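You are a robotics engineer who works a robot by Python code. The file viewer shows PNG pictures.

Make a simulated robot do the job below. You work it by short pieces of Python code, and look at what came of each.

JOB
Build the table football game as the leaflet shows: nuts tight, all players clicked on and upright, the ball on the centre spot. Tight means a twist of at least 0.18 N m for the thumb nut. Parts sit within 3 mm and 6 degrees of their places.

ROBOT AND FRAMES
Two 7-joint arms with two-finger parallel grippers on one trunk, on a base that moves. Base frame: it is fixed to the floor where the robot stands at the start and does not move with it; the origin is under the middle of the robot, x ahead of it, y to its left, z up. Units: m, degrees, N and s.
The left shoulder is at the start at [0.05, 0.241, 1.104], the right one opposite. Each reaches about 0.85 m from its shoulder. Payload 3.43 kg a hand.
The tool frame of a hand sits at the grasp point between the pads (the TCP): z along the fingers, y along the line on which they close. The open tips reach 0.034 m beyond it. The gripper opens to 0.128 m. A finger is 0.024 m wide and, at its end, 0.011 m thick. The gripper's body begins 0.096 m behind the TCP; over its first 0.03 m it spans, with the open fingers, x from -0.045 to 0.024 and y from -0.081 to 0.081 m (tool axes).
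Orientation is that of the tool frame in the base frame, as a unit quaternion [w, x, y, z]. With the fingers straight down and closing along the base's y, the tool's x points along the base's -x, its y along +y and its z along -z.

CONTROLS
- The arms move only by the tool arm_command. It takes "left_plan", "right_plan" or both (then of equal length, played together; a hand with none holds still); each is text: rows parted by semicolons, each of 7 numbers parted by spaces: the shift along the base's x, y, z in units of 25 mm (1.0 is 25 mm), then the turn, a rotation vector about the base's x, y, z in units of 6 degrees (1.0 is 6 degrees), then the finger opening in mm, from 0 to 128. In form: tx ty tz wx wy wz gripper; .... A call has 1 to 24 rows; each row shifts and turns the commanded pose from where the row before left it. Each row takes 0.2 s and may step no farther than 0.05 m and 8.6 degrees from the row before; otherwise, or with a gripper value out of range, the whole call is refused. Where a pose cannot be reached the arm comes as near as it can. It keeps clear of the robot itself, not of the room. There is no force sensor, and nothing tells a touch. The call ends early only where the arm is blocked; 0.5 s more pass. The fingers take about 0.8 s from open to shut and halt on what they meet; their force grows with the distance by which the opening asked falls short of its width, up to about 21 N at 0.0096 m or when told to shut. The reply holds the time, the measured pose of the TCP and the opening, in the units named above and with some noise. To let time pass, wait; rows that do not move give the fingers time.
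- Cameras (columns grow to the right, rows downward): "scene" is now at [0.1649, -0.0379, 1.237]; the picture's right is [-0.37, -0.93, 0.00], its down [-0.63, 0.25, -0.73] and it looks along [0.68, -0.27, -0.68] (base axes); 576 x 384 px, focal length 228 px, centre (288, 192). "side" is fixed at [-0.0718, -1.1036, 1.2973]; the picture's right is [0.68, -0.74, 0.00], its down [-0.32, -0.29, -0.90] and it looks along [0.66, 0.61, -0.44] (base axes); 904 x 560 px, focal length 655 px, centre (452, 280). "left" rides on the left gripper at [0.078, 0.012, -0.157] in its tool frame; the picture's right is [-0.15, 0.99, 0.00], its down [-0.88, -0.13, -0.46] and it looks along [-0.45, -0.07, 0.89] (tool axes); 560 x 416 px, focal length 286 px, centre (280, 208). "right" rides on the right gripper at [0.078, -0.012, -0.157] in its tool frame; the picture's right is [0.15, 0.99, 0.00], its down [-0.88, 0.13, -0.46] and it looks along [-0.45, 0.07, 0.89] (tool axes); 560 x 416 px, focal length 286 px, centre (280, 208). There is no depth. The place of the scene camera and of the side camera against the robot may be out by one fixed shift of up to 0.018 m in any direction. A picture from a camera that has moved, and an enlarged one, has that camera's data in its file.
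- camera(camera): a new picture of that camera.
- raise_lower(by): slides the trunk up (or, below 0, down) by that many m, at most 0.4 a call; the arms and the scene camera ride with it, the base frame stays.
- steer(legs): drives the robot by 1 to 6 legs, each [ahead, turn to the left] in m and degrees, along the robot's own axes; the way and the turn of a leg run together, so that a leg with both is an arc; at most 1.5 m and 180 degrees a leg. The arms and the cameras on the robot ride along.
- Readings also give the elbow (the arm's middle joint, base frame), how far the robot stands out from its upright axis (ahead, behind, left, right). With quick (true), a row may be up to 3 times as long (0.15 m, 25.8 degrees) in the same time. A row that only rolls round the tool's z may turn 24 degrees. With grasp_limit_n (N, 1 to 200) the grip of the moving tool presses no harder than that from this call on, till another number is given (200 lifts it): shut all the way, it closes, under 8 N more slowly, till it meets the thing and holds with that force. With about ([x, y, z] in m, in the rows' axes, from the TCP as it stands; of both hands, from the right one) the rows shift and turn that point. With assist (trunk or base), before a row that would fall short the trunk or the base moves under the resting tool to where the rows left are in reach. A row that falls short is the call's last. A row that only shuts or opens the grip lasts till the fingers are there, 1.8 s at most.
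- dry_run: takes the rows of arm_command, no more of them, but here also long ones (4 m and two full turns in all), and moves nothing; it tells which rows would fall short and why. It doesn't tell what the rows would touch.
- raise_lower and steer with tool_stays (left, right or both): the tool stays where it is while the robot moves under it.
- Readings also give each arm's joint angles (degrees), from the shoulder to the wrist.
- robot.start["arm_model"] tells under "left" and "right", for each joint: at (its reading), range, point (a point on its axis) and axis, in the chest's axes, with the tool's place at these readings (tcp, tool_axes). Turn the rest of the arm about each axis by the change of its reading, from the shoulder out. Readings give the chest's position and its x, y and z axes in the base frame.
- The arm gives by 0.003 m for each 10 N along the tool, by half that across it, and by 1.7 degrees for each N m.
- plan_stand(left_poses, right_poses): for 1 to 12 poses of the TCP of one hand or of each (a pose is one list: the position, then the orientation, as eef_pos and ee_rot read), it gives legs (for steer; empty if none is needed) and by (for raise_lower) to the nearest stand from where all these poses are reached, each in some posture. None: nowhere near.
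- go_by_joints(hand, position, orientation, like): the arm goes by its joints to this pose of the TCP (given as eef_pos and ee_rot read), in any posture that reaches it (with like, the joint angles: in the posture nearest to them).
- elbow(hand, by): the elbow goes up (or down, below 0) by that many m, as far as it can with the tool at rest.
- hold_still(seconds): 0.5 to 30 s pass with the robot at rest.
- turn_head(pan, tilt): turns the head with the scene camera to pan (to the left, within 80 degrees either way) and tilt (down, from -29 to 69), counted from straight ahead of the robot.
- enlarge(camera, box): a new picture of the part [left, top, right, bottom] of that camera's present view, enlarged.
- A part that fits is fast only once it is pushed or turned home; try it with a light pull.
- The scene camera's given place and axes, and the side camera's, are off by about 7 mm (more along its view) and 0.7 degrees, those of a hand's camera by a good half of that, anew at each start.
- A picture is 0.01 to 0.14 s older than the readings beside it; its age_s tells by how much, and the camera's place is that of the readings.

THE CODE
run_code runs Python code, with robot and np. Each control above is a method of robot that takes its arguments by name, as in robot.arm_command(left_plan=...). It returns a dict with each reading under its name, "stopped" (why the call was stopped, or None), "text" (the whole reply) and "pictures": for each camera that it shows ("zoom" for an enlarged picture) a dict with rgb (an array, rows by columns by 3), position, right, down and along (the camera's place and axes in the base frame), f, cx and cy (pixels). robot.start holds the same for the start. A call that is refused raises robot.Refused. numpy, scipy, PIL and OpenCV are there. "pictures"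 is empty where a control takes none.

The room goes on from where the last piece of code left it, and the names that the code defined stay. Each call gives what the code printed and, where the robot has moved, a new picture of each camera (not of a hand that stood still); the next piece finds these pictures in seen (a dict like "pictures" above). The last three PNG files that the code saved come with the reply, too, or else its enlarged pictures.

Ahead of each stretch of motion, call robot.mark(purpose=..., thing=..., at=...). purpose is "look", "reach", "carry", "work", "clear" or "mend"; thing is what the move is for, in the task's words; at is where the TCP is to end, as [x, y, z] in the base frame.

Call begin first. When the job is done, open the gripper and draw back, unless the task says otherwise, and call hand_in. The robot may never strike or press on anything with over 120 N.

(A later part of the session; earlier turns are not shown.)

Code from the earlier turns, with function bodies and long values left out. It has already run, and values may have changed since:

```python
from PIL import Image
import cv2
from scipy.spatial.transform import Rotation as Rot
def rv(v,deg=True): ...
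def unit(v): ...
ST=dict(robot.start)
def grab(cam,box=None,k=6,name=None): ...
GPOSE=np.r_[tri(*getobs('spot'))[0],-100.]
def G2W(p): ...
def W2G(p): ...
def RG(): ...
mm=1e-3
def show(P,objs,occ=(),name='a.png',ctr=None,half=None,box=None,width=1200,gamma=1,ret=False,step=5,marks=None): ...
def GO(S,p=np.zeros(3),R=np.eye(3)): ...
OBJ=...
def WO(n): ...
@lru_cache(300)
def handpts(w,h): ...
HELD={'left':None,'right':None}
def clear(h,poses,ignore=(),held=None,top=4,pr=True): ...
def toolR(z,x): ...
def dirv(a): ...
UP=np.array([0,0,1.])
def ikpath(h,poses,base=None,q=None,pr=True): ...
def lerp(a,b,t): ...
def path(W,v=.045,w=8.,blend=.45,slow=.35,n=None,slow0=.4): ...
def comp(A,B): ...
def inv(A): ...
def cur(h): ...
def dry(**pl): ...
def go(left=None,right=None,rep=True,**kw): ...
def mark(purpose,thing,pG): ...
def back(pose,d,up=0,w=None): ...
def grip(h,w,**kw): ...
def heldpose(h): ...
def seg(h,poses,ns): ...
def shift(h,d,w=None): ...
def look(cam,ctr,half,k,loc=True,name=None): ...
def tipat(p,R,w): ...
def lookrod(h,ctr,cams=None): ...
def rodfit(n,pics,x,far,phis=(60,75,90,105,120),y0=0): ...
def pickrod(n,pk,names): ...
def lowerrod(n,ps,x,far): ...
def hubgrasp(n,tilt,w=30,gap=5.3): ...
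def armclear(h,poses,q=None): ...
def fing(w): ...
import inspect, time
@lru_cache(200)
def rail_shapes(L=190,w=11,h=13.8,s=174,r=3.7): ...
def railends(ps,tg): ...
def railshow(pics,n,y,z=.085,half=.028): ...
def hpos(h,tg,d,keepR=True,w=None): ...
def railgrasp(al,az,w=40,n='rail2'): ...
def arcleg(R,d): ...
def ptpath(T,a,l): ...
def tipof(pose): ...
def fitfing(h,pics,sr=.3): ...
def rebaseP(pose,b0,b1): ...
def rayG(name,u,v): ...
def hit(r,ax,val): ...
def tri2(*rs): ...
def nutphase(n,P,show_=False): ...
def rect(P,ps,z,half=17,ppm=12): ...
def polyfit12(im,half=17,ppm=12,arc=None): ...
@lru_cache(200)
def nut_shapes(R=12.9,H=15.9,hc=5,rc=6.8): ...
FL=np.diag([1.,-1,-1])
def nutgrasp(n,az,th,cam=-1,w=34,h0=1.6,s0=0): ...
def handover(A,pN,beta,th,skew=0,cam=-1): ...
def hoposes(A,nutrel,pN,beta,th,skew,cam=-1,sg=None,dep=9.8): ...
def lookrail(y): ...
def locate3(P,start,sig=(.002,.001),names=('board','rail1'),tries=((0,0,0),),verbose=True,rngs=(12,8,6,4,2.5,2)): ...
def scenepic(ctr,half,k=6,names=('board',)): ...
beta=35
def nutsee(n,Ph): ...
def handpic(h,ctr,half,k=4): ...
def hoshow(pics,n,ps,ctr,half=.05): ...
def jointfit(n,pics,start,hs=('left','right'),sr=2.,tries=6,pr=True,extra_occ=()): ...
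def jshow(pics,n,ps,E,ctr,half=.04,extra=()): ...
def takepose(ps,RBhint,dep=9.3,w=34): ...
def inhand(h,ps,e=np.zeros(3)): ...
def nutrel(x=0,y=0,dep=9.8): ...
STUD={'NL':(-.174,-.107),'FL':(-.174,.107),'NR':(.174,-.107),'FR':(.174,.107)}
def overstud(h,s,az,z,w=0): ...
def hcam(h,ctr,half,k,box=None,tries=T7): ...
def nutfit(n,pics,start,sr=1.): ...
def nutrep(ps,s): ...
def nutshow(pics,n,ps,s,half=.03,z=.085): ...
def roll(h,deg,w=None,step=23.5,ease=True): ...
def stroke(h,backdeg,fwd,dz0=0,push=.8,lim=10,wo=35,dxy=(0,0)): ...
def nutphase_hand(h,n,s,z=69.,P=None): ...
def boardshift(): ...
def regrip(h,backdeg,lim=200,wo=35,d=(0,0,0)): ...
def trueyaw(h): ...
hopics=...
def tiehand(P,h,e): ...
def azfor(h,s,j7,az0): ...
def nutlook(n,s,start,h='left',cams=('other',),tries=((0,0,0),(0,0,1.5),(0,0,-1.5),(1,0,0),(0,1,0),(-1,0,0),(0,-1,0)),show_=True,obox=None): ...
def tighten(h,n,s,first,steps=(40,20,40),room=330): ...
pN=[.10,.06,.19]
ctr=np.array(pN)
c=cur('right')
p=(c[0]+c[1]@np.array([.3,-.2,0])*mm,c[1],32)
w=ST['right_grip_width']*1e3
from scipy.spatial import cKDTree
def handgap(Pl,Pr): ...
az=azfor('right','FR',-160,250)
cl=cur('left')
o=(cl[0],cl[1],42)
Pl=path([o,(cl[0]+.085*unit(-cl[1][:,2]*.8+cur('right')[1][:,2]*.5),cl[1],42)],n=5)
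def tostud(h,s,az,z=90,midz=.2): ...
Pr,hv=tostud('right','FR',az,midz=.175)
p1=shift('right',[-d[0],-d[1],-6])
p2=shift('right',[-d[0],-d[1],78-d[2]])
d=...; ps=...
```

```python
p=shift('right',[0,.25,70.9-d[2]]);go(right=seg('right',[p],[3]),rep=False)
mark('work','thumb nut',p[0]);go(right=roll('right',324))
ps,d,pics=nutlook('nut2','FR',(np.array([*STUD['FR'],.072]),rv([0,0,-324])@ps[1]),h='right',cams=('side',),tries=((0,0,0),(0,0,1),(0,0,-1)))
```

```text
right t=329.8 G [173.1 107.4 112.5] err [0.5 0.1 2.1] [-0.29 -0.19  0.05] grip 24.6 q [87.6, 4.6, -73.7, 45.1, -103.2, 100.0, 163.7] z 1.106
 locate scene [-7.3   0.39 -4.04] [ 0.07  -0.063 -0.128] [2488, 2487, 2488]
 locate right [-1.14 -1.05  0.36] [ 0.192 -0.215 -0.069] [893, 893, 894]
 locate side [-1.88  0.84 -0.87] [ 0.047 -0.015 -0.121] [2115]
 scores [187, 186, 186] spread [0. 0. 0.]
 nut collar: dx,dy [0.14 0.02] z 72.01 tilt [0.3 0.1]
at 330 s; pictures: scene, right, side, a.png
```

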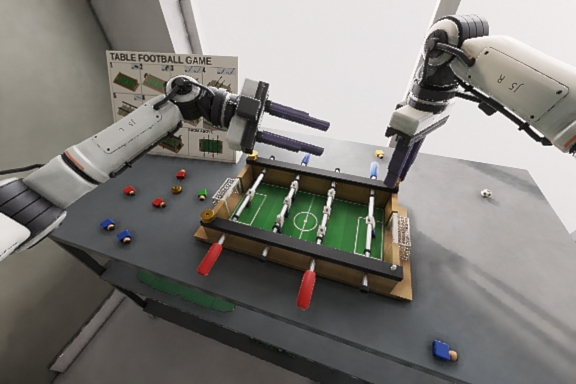

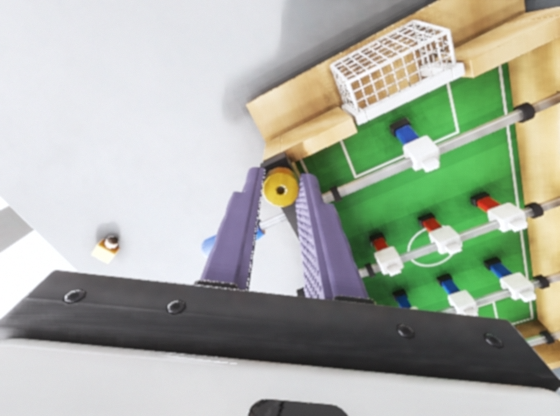

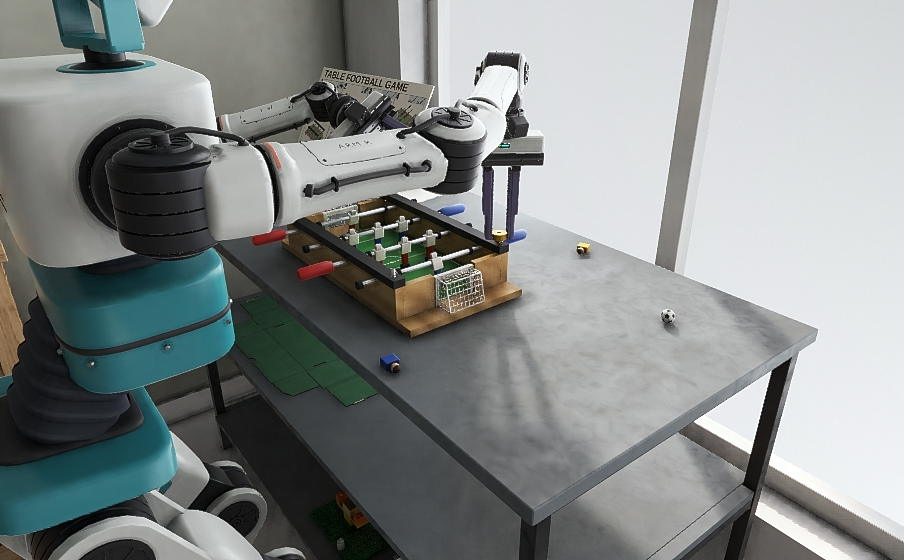

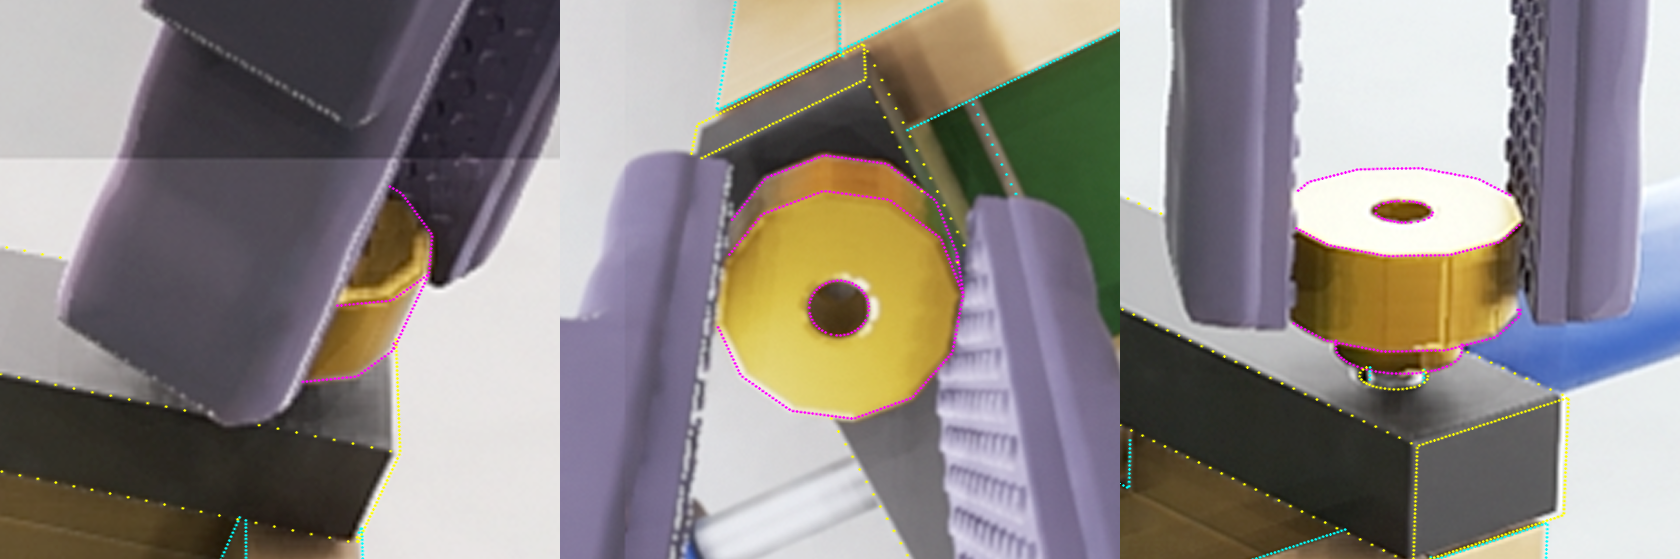

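```python
stroke('right',330,330,dz0=0,push=1.0,lim=10);stroke('right',330,330,dz0=0,push=.9,lim=10);stroke('right',330,330,dz0=0,push=.8,lim=10)
ps,d,pics=nutlook('nut2','FR',(np.array([*STUD['FR'],.0693]),ps[1]),h='right',cams=('side',),tries=((0,0,0),(0,0,1),(0,0,-1)));boardshift()
```

```text
right t=339.2 G [172.  108.  109.3] err [-0.7  0.7 -0.1] [-0.06  0.1   0.31] grip 24.9 q [88.5, 4.9, -75.0, 45.4, -101.6, 99.5, 163.8] z 1.101
 regrip width 24.9
 right t=348.9 G [172.3 109.3 110.1] err [-0.3  2.   1.6] [-0.2  -0.54 -0.1 ] grip 24.9 q [90.7, 4.7, -79.1, 44.6, -97.7, 98.7, 164.0] z 1.095
 regrip width 24.9
 right t=358.4 G [172.4 109.3 109.6] err [-0.2  2.   1.9] [-0.23 -0.28  0.05] grip 24.9 q [89.6, 5.0, -78.0, 45.1, -98.9, 98.5, 164.2] z 1.099
 regrip width 24.9
 locate scene [-6.56  0.55  0.34] [ 0.081  0.002 -0.175] [2498, 2500, 2497]
 locate right [ 0.21 -2.74  0.2 ] [ 0.242 -0.058  0.436] [905, 905, 902]
 locate side [-2.51  1.18 -1.08] [ 0.063 -0.013 -0.153] [2048]
 scores [193, 193, 193] spread [0. 0. 0.]
 nut collar: dx,dy [ 0.23 -0.02] z 69.30 tilt [ 0.1 -0.1]
 board shift (side cam) [-0.06  0.08  0.23] 1477
at 358 s; pictures: scene, right, side, a.png
```

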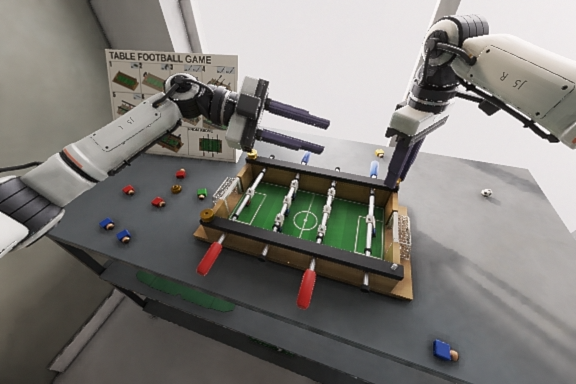

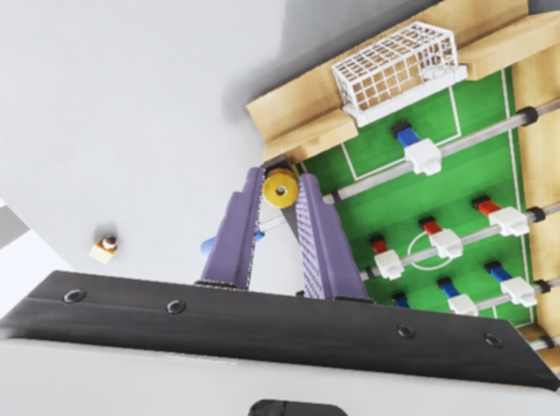

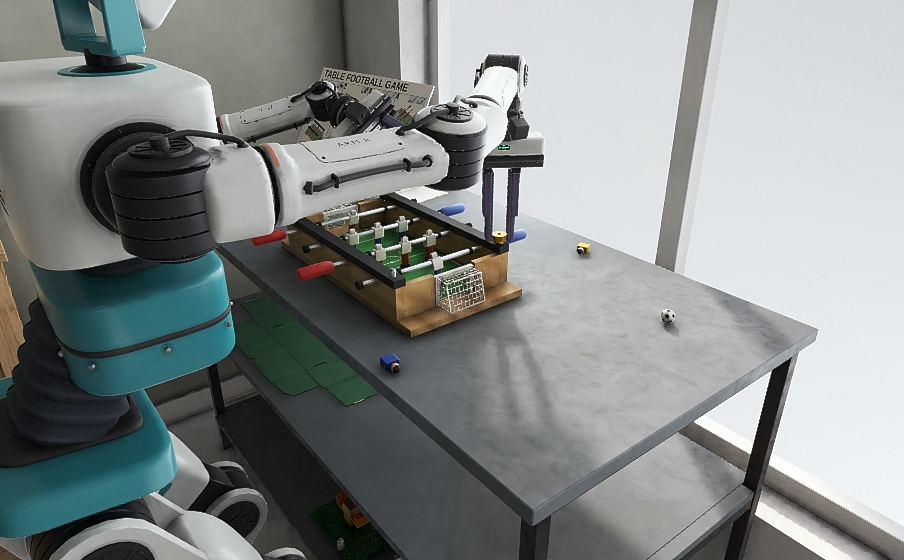

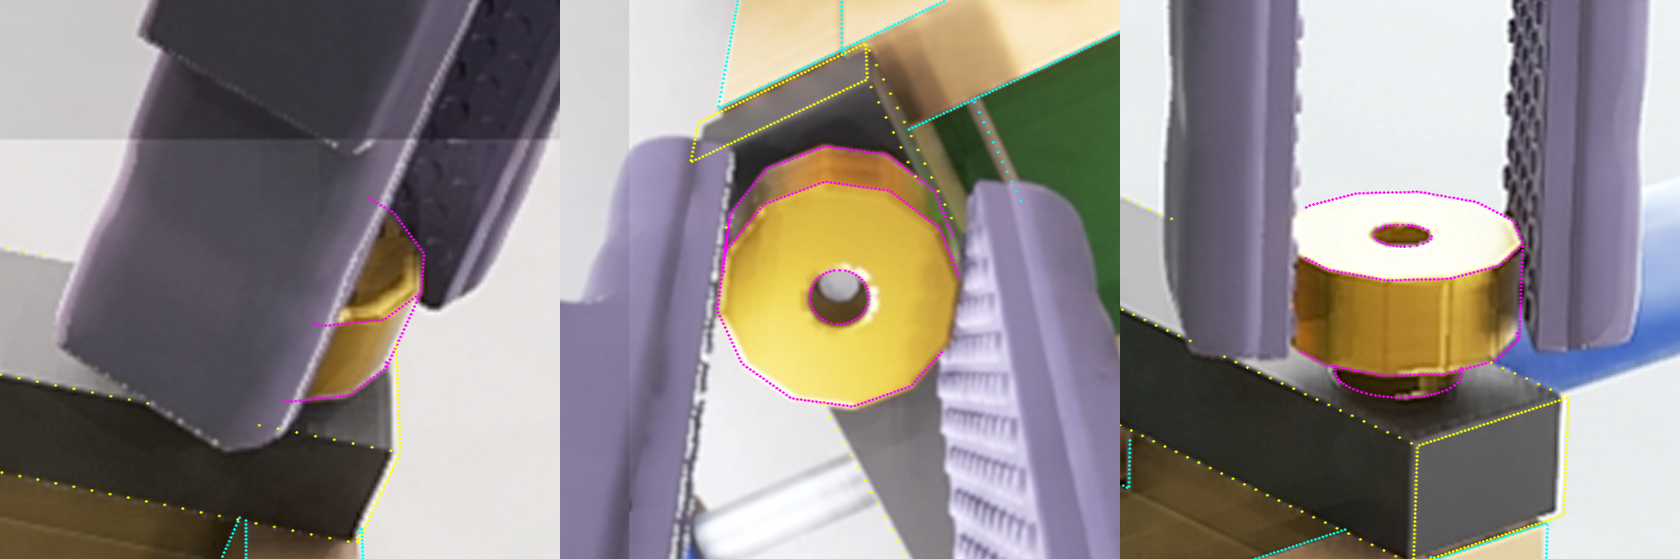

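```python
regrip('right',330,d=(0,0,-.5));ims,rp=tighten('right','nut2','FR',250)
Image.fromarray(np.hstack(ims)).save('a.png')
```

```text
right t=363.7 G [172.4 109.8 108.3] err [-0.3  2.5  1.1] [ 0.07 -0.22  0.27] grip 24.4 q [92.2, 5.6, -84.9, 45.5, -92.3, 95.4, -165.7] z 1.099
 right t=366.5 G [173.1 107.5 108.6] err [0.4 0.2 1.4] [-0.03 -0.11  0.1 ] grip 24.5 q [90.2, 5.6, -80.3, 45.8, -96.8, 97.2, 84.3] z 1.102
 locate right [ 3.07 -1.08 -1.86] [0.275 0.399 0.268] [623, 623]
 hand az 45.8 lag 0.42 | nut vertex 29, flats ahead of fingers (ccw) -1.8 grip 24.5 read yaw err 0.10 [12.7   0.    0.12]
at 366 s; pictures: scene, right, side, a.png
```

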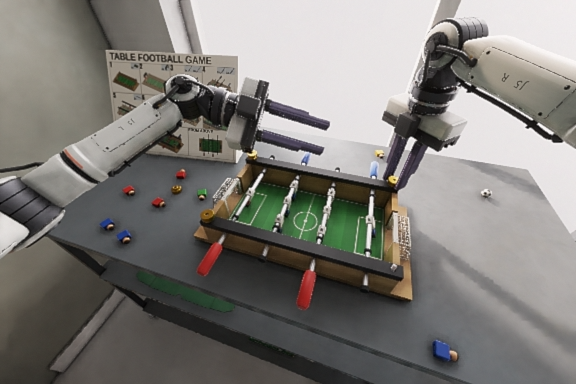

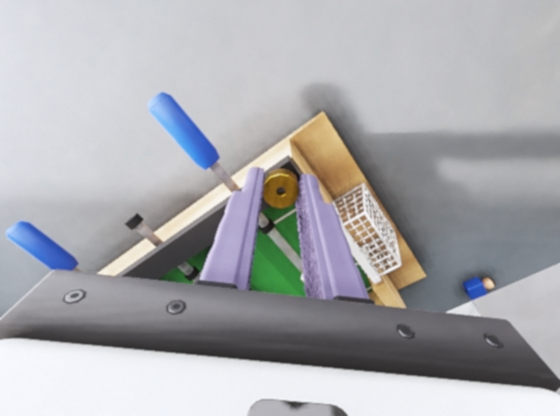

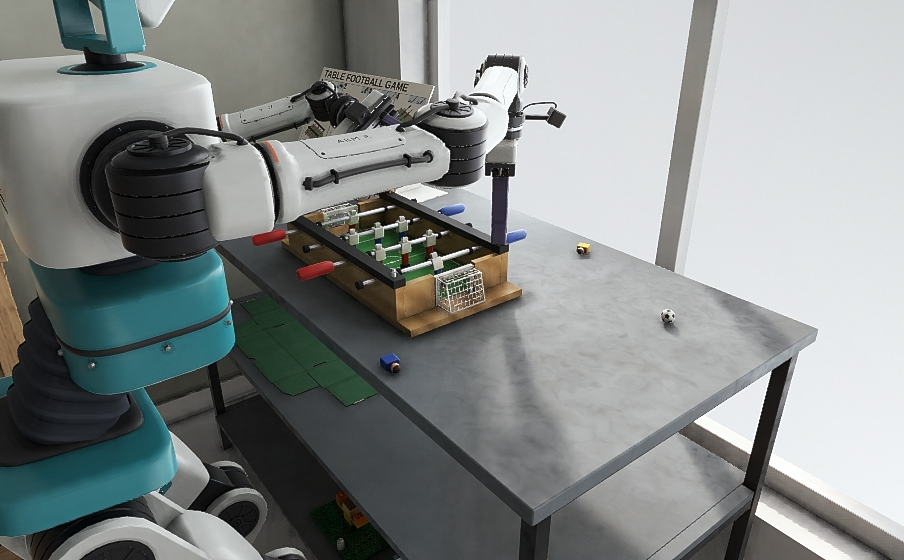

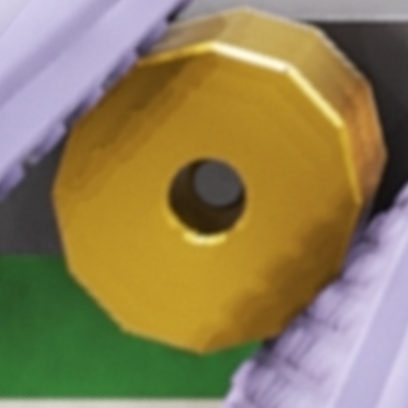

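```python
ims,rp=tighten('right','nut2','FR',42);Image.fromarray(np.hstack(ims)).save('a.png')
```

```text
right t=367.5 G [171.3 107.8 108.2] err [-1.4  0.6  1. ] [-0.09  0.07  0.39] grip 24.4 q [89.9, 5.6, -79.5, 46.0, -97.4, 97.4, 126.2] z 1.102
 locate right [-0.53 -1.35 -0.59] [ 0.208  0.252 -0.182] [960, 962]
 hand az 3.7 lag 0.27 | nut vertex 20, flats ahead of fingers (ccw) 1.3 grip 24.4 read yaw err 0.39 [13.1   0.25  0.38]
at 367 s; pictures: scene, right, side, a.png
```

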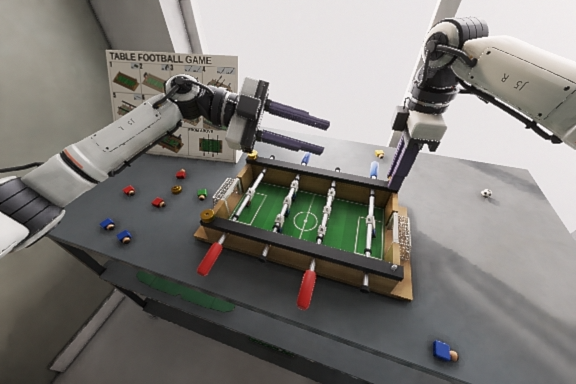

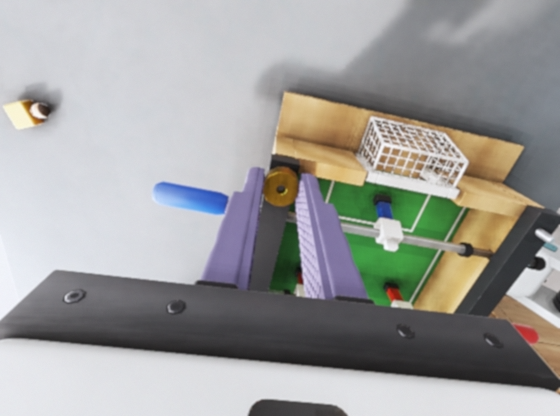

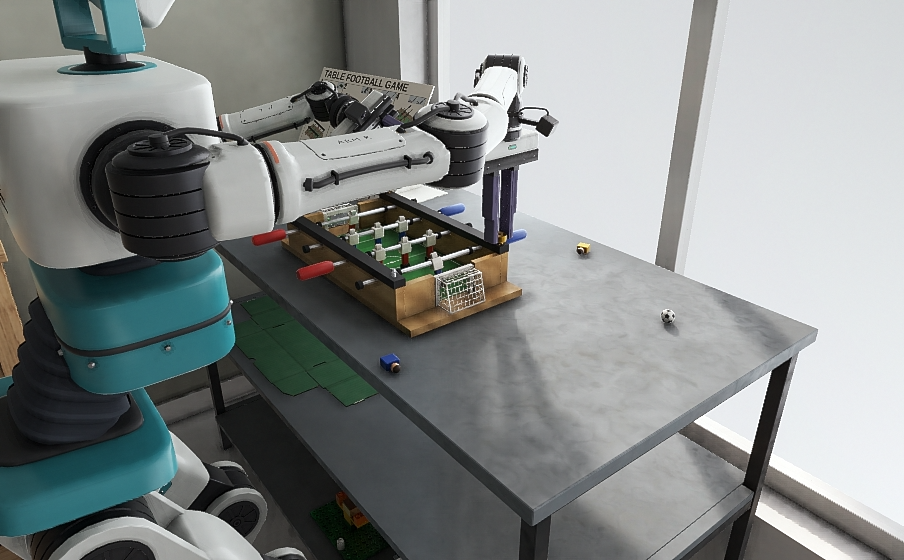

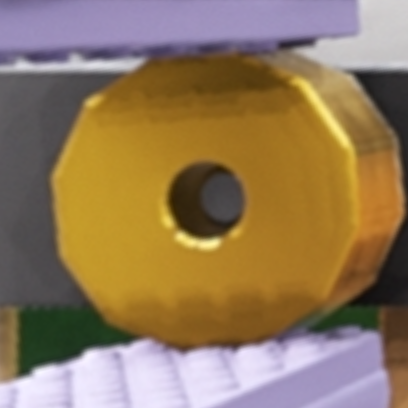

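```python
i1,rp=tighten('right','nut2','FR',20);i2,rp=tighten('right','nut2','FR',19);Image.fromarray(np.hstack(i1+i2)).save('a.png')
```

```text
right t=368.0 G [173.1 106.7 109.5] err [ 0.5 -0.6  2.3] [-0.08  0.09  0.22] grip 24.9 q [89.7, 5.7, -79.1, 46.1, -97.7, 97.6, 146.3] z 1.102
 locate right [-0.34 -1.02 -0.47] [0.125 0.016 0.433] [1039, 1039]
 hand az -16.0 lag 0.61 | nut vertex 20, flats ahead of fingers (ccw) -9.0 grip 24.9 read yaw err 0.22 [13.1   0.12  0.  ]
 right t=368.7 G [173.2 106.5 109.5] err [ 0.5 -0.8  2.3] [-0.    0.    0.28] grip 24.9 q [89.6, 5.8, -78.7, 46.3, -98.1, 97.8, 165.3] z 1.102
 locate right [-0.69 -0.98 -0.95] [ 0.115 -0.036  0.086] [894, 898]
 hand az -35.3 lag 0.31 | nut vertex 18, flats ahead of fingers (ccw) 8.3 grip 24.9 read yaw err 0.28 [13.1   0.12  0.12]
at 369 s; pictures: scene, right, side, a.png
```

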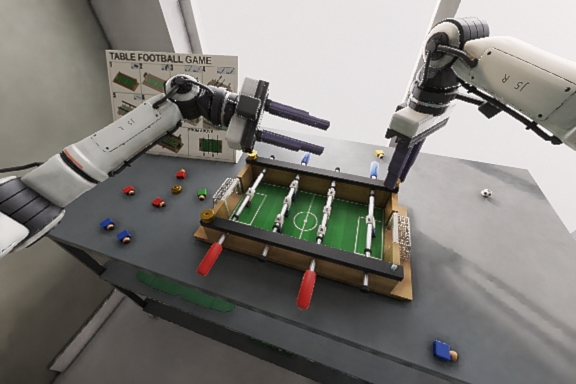

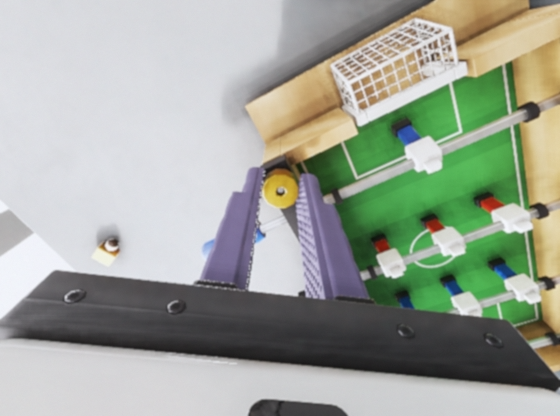

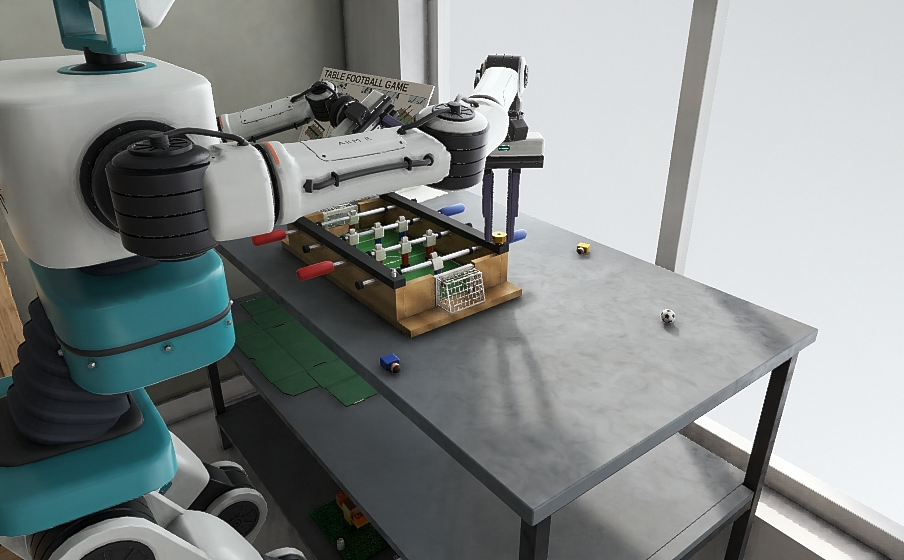

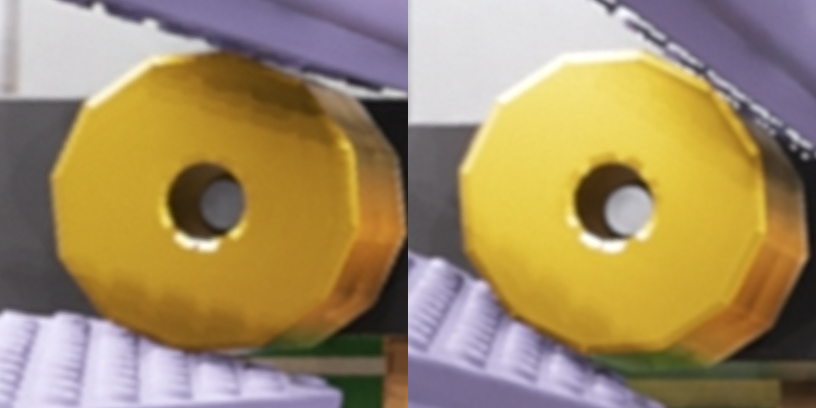

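```python
y0=trueyaw('right');mark('clear','thumb nut',cur('right')[0]+[0,0,.05]);c=cur('right');go(right=[(c[0],c[1],38)]);y1=trueyaw('right');print('spring-back %.2f deg -> %.2f Nm'%(y0-y1,(y0-y1)/1.7));bs=boardshift()
HELD['right']=None;OBJ['nut2'][1:]=[np.array([*STUD['FR'],.06865]),rv([0,0,19])]
OBJ['nut1'][2]=rv([0,0,26])@FL;th=45
for az in(-49,-79,-109):
    g=nutgrasp('nut1',az,th,w=33,h0=1.0);print(az,end=' ');clear('left',[g],ignore=('table','nut1'),top=3)
    cl=cur('left');hv=(g[0]+[0,0,.024],g[1],34);Pl=path([cl,(np.array([-.2,.02,.2]),lerp(cl,g,.5)[1],38),(hv[0]+[.015,-.01,.05],g[1],35),hv]);ikpath('left',Pl+[g]);print(len(Pl))
Image.fromarray(np.zeros((8,8,3),np.uint8)).save('a.png')
```

```text
locate right [-0.68 -0.8  -0.88] [ 0.082 -0.033  0.102] [1082, 1085]
 true-cmd [ 2.03 -0.82  1.55] [0.139 0.073 0.322] q7 165.3
 right t=369.4 G [173.2 106.5 109.4] err [ 0.5 -0.8  2.2] [-0.    0.    0.28] grip 37.7 q [89.6, 5.8, -78.8, 46.3, -98.1, 97.8, 165.4] z 1.102
 locate right [-0.57 -0.68 -0.94] [ 0.091  0.02  -0.091] [1091, 1090]
 true-cmd [ 2.08 -0.68  1.44] [0.076 0.069 0.059] q7 165.4
spring-back 0.26 deg -> 0.15 Nm
 board shift (side cam) [-0.07  0.08  0.23] 1476
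-49  clear left ['fing-redB 7@0', 'body-goal1 15@0', 'fing-green 20@0']
 ik left maxerr 0.1@17 end [  61.   75.  -82.  118. -152.   77.   97.] min j4 88 j7 82..97 j6 61..86
17
-79  clear left ['fing-redB 9@0', 'fing-green 29@0', 'fing-redA 30@0']
 ik left maxerr 0.1@17 end [  47.   90.  -72.  118. -147.   41.   68.] min j4 87 j7 54..80 j6 41..77
17
-109  clear left ['fing-redB 12@0', 'fing-redA 21@0', 'fing-green 30@0']
 ik left maxerr 0.0@15 end [ 40.  94. -65. 103. -75.  21. -23.] min j4 86 j7 -23..78 j6 21..78
18
at 369 s; pictures: scene, right, side, a.png
```

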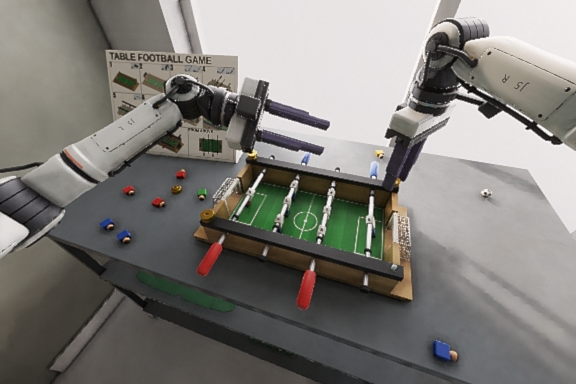

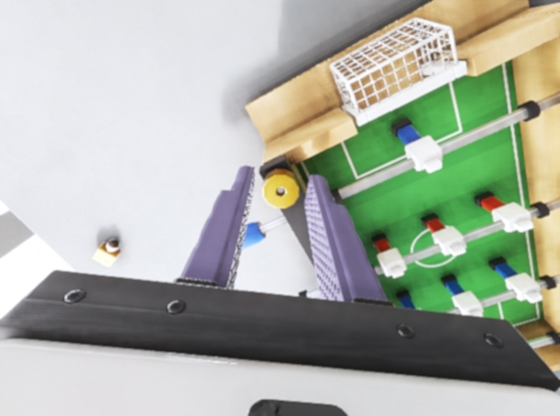

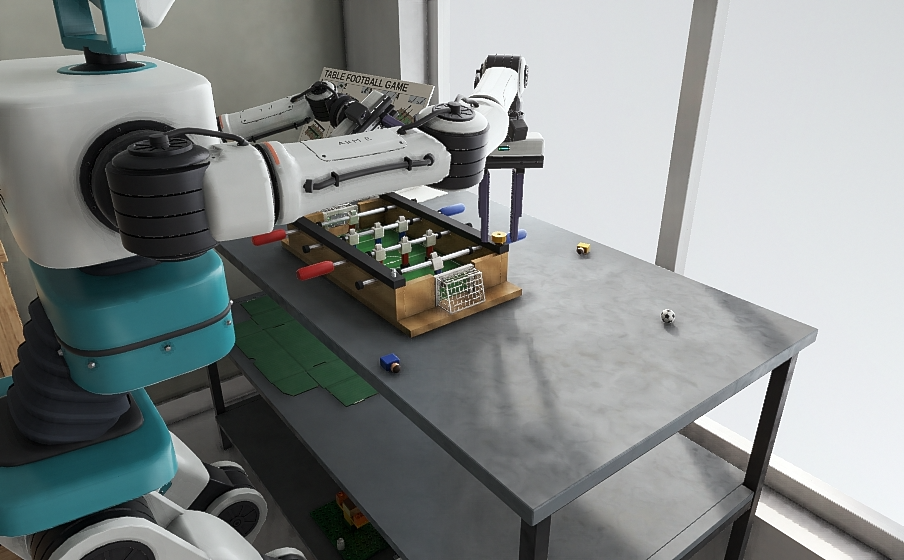

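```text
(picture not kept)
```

```python
def reboard(x):
    """move frame G with the board; loose things keep their world place"""
    global GPOSE
    dR=rv([0,0,x[2]]);dp=np.r_[x[:2]*mm,0];g0=GPOSE.copy();o=G2W(dp)
    GPOSE[:2]=o[:2];GPOSE[3]+=x[2]
    for n in OBJ:
        if n not in FIXED: OBJ[n][1:]=[dR.T@(OBJ[n][1]-dp),dR.T@OBJ[n][2]]
    print('GPOSE',g0,GPOSE)
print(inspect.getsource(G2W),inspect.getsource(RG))
FIXED={'board','goal1','goal2','rk','bk','r3','b3','rail1','rail2','nut4','nut3','nut2'}
reboard(bs);boardshift()
g=nutgrasp('nut1',-79,th,w=33,h0=1.0);nr=comp(inv(g[:2]),OBJ['nut1'][1:]);hA,hBp,nn=hoposes('left',nr,pN,beta,th,0);preB=back(hBp,.045,w=36)
cl=cur('left');hv=(g[0]+[0,0,.024],g[1],34);Wl=[cl,(np.array([-.2,.02,.2]),lerp(cl,g,.5)[1],38),(hv[0]+[.015,-.01,.05],g[1],35),hv]
o=cur('right');Wr=[o,back(o,.045),(np.array([.18,.075,.195]),lerp(o,preB,.55)[1],38),preB]
N=max(len(path(Wl)),len(path(Wr,w=8.3)));Pl=path(Wl,n=N);Pr=path(Wr,n=N,w=8.3);print(N)
clear('left',Pl+[g],ignore=('table',));clear('right',Pr);ikpath('right',Pr);armclear('left',Pl+[g]);handgap(Pl,Pr);ok=dry(left=Pl+[g],right=Pr+[Pr[-1]])
Image.fromarray(np.zeros((8,8,3),np.uint8)).save('a.png')
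```

```text
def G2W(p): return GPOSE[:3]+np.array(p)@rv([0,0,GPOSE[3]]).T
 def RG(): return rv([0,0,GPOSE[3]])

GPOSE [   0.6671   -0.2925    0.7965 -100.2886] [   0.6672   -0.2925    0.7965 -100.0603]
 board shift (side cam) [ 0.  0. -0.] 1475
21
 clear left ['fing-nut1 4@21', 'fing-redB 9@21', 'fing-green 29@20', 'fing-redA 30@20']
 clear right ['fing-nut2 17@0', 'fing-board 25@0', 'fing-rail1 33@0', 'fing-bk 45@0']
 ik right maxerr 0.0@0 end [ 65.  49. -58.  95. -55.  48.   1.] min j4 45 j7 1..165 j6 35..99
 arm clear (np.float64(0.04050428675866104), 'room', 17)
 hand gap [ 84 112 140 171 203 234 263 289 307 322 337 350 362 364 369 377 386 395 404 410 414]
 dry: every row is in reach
at 369 s; pictures: scene, side, a.png
```

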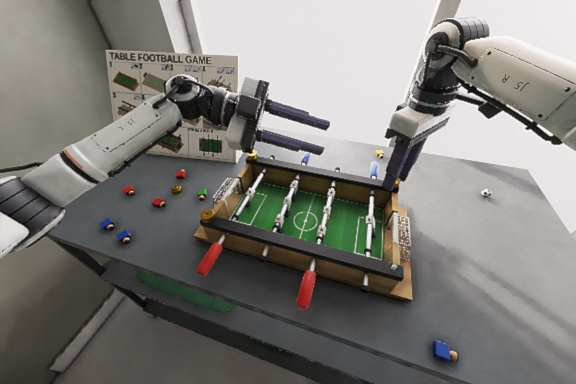

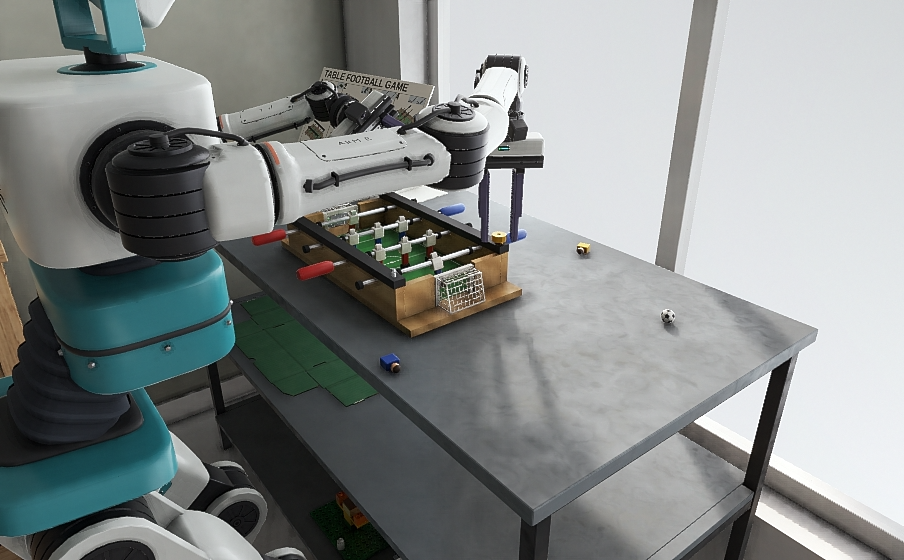

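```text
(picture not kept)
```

```python
mark('reach','thumb nut',g[0]);go(left=Pl+[Pl[-1]],right=Pr+[Pr[-1]]);print((W2G(ST['left_elbow'])*1e3).round())
Ph=look('left',OBJ['nut1'][1],.06,4,loc=False);x,he,im=nutsee('nut1',Ph)
b=show(Ph,[GO(fing(ST['left_grip_width']*1e3),*cur('left')[:2]),WO('nut1')],[],ctr=G2W(OBJ['nut1'][1]),half=.045,width=700,ret=True)
Image.fromarray(np.hstack([cv2.resize(i,(500,500)) for i in(b,im)])).save('a.png')
```

```text
left t=374.5 G [-363.7  -11.8   41. ] err [ 0.3 -0.9 -0.5] [ 0.06 -0.19 -0.16] grip 34.5 q [44.6, 92.0, -65.0, 119.5, -141.5, 42.5, 65.0] z 1.102
 right t=374.5 G [169.1  44.4 214.6] err [0.1 0.8 1.1] [ 0.17  0.29 -0.17] grip 36.1 q [62.4, 47.9, -54.4, 95.4, -58.0, 49.5, 2.5] z 1.102
[-455. -432.  304.]
 nut seen [-0.7  1.6] hand implied [-0.4  0.1 -1.9] meas [ 0.3 -0.9 -0.5] {'r': np.float64(12.72), 'amp': np.float64(0.162), 'vertex': np.float64(25.1), 'c': array([-0.11,  0.02])}
at 375 s; pictures: scene, right, left, side, a.png
```

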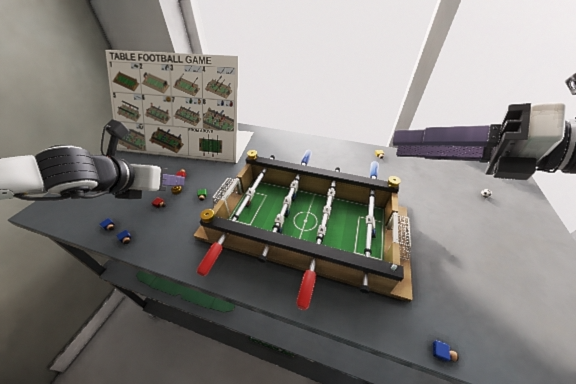

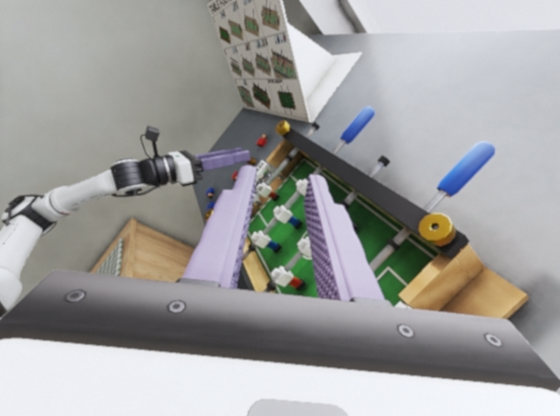

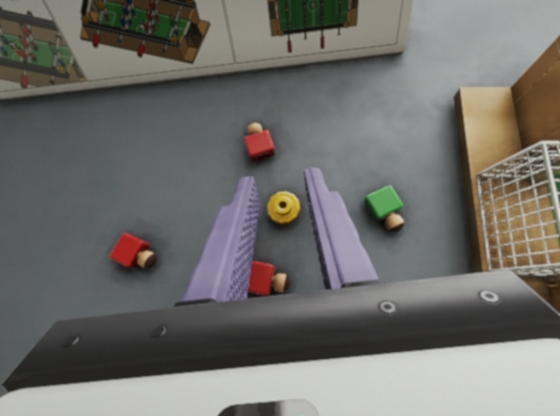

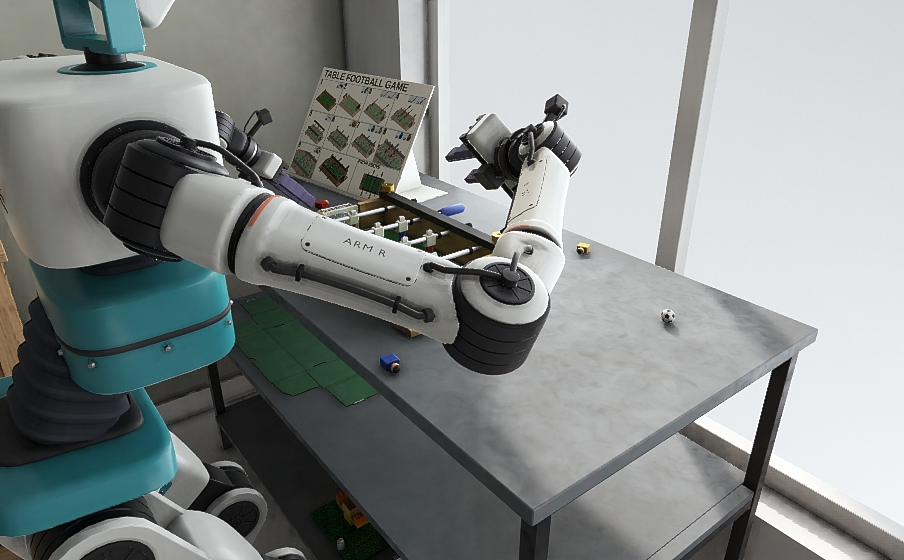

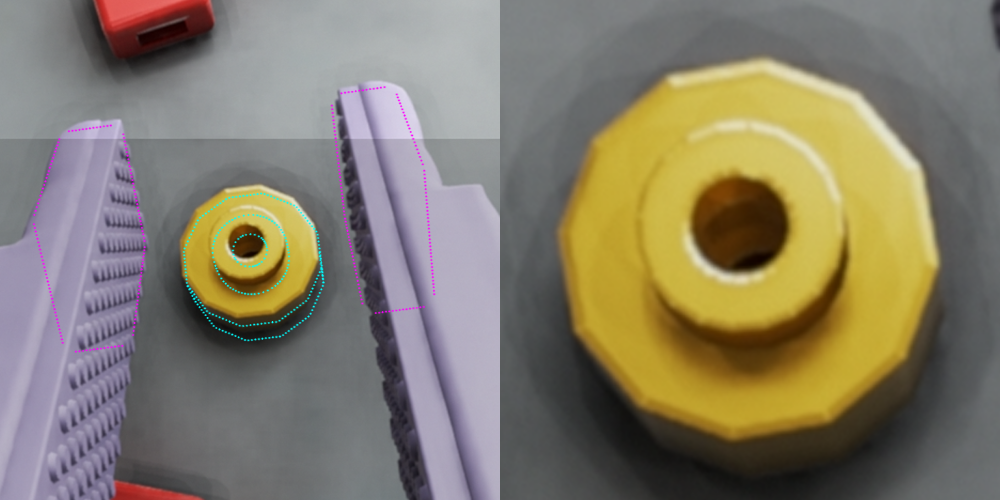

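```python
PL10=grab('left',[80,90,430,300],5,'L10')
OBJ['nut1'][1]=OBJ['nut1'][1]+np.array([-.6,.9,0])*mm
g=nutgrasp('nut1',-79.7,th,w=32,h0=1.5);nr=comp(inv(g[:2]),OBJ['nut1'][1:])
go(left=path([cur('left'),g],v=.012)+[g]);grip('left',0,grasp_limit_n=5);grip('left',0,grasp_limit_n=12);w=ST['left_grip_width']*1e3
assert 24<w<26.5
HELD['left']=('nut1',nr[0]+nr[1][:,2]*.0003,nr[1]);nr=HELD['left'][1:];hA,hBp,nn=hoposes('left',nr,pN,beta,th,0)
c=cur('left');P=path([c,(c[0]+[.005,0,.09],c[1],0),(np.array([-.2,.04,.2]),lerp(c,hA,.45)[1],0),hA]);clear('left',P,ignore=('table',));ikpath('left',P);handgap(P,[cur('right')])
if dry(left=P):
    mark('carry','thumb nut',hA[0]);go(left=P+[P[-1]])
    pics=hopics(ctr);ps,E=jointfit('nut1',pics,heldpose('left'),sr=1.,tries=6);inhand('right',ps,E['right']);jshow(pics,'nut1',ps,E,ctr+[.01,0,0],.045)
```

```text
left t=375.6 G [-364.2   -9.7   17.6] err [ 0.6  0.3 -0.4] [-0.02 -0.31 -0.12] grip 31.5 q [42.6, 90.2, -66.7, 117.3, -145.7, 40.0, 67.3] z 1.102
 left t=376.6 G [-364.2   -9.8   17.6] err [ 0.5  0.2 -0.4] [-0.02 -0.31 -0.12] grip 24.9 q [42.6, 90.2, -66.7, 117.3, -145.7, 40.0, 67.3] z 1.102
 left t=377.5 G [-364.2   -9.8   17.6] err [ 0.5  0.2 -0.4] [-0.02 -0.31 -0.12] grip 24.8 q [42.6, 90.2, -66.7, 117.3, -145.7, 40.0, 67.3] z 1.102
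 clear left ['fing-redB 31@0', 'fing-redA 33@0', 'held-redB 34@0', 'held-redA 38@0']
 ik left maxerr 0.1@0 end [ 61.  40. -54.  92. -66.  48.  95.] min j4 92 j7 52..95 j6 43..81
 hand gap [413 404 385 361 339 323 309 295 266 232 198 163 130  98  69  51  41]
 dry: every row is in reach
 left t=381.4 G [ 68.4  56.  194.1] err [ 0.9 -2.   1.3] [0.29 0.25 0.14] grip 24.8 q [55.7, 36.8, -45.9, 92.8, -73.0, 52.8, 98.7] z 1.100
 locate scene [-6.41 -0.11  0.41] [0.032 0.01  0.012] [2508, 2508, 2507]
 joint [631, 593, 571, 545, 544, 526] obj [ 1.7 -1.8  1.6 -0.   0.8 -0.5] {'left': array([ 2.3, -2.6,  1.2]), 'right': array([0.5, 0.7, 2. ])} 2nd diff 2.4
 nut in right wide face xy [-2.5  -0.43] depth -33.6 tilt xy [ 0.8 -0.3]
at 381 s; pictures: scene, left, side, a.png
```

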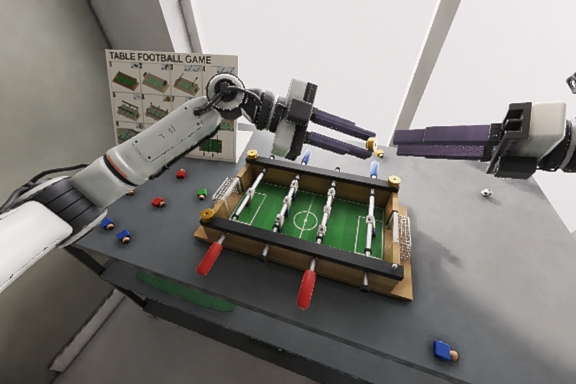

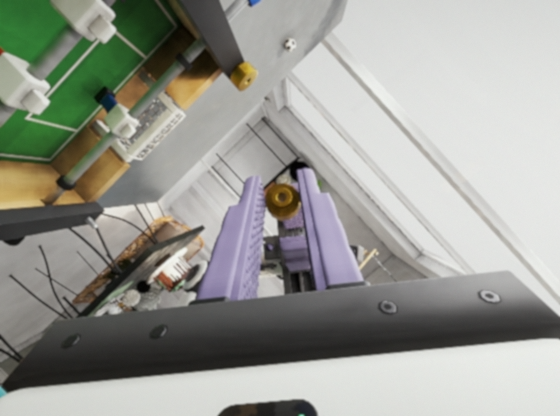

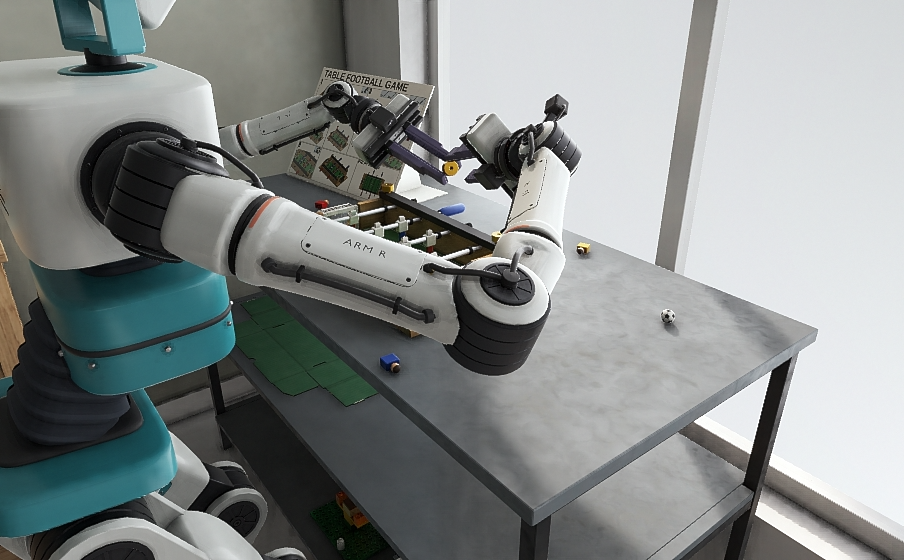

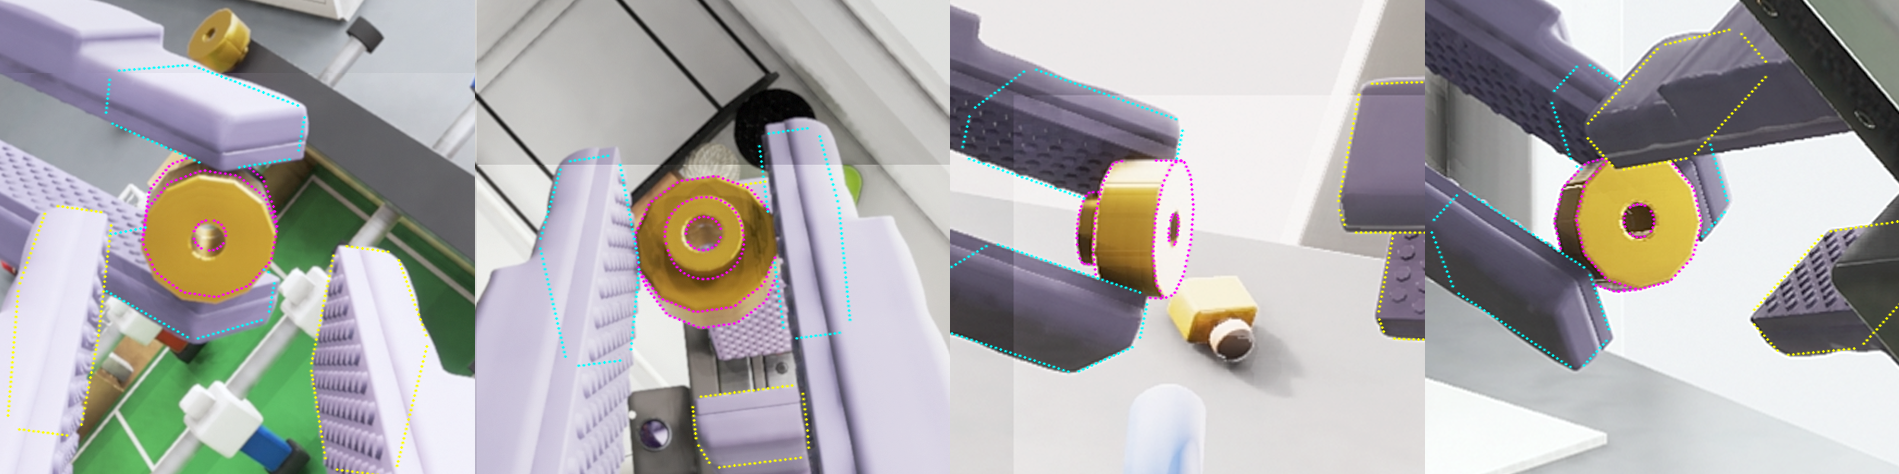

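```python
ps=(ps[0],heldpose('left')[1]);t=takepose(ps,hBp[1],dep=9.3,w=32);t=(t[0]-E['right']*mm,t[1],32)
mark('reach','thumb nut',t[0]);P=path([cur('right'),back(t,.018,w=32),t],v=.02);go(right=P+[t])
pics=hopics(ctr);ps2,E2=jointfit('nut1',pics,ps,sr=1.,tries=8);rl=inhand('right',ps2,E2['right']);jshow(pics,'nut1',ps2,E2,ctr,.036)
```

```text
right t=382.5 G [129.4  51.1 199.4] err [0.3 0.2 0.3] [ 0.33 -0.   -0.06] grip 32.1 q [63.6, 42.6, -57.8, 94.0, -62.8, 45.9, 5.3] z 1.100
 locate scene [-6.34  0.05  0.41] [0.022 0.012 0.011] [2517, 2517, 2516]
 joint [607, 555, 551, 551, 539, 536, 530, 462] obj [-0.6  0.2 -0.1 -0.3  0.3 -0.5] {'left': array([ 1.4, -2.1,  1.1]), 'right': array([-0.1,  1.2,  0.9])} 2nd diff 4.5
 nut in right wide face xy [ 0.21 -0.93] depth 9.6 tilt xy [0.4 0. ]
at 382 s; pictures: scene, right, side, a.png
```

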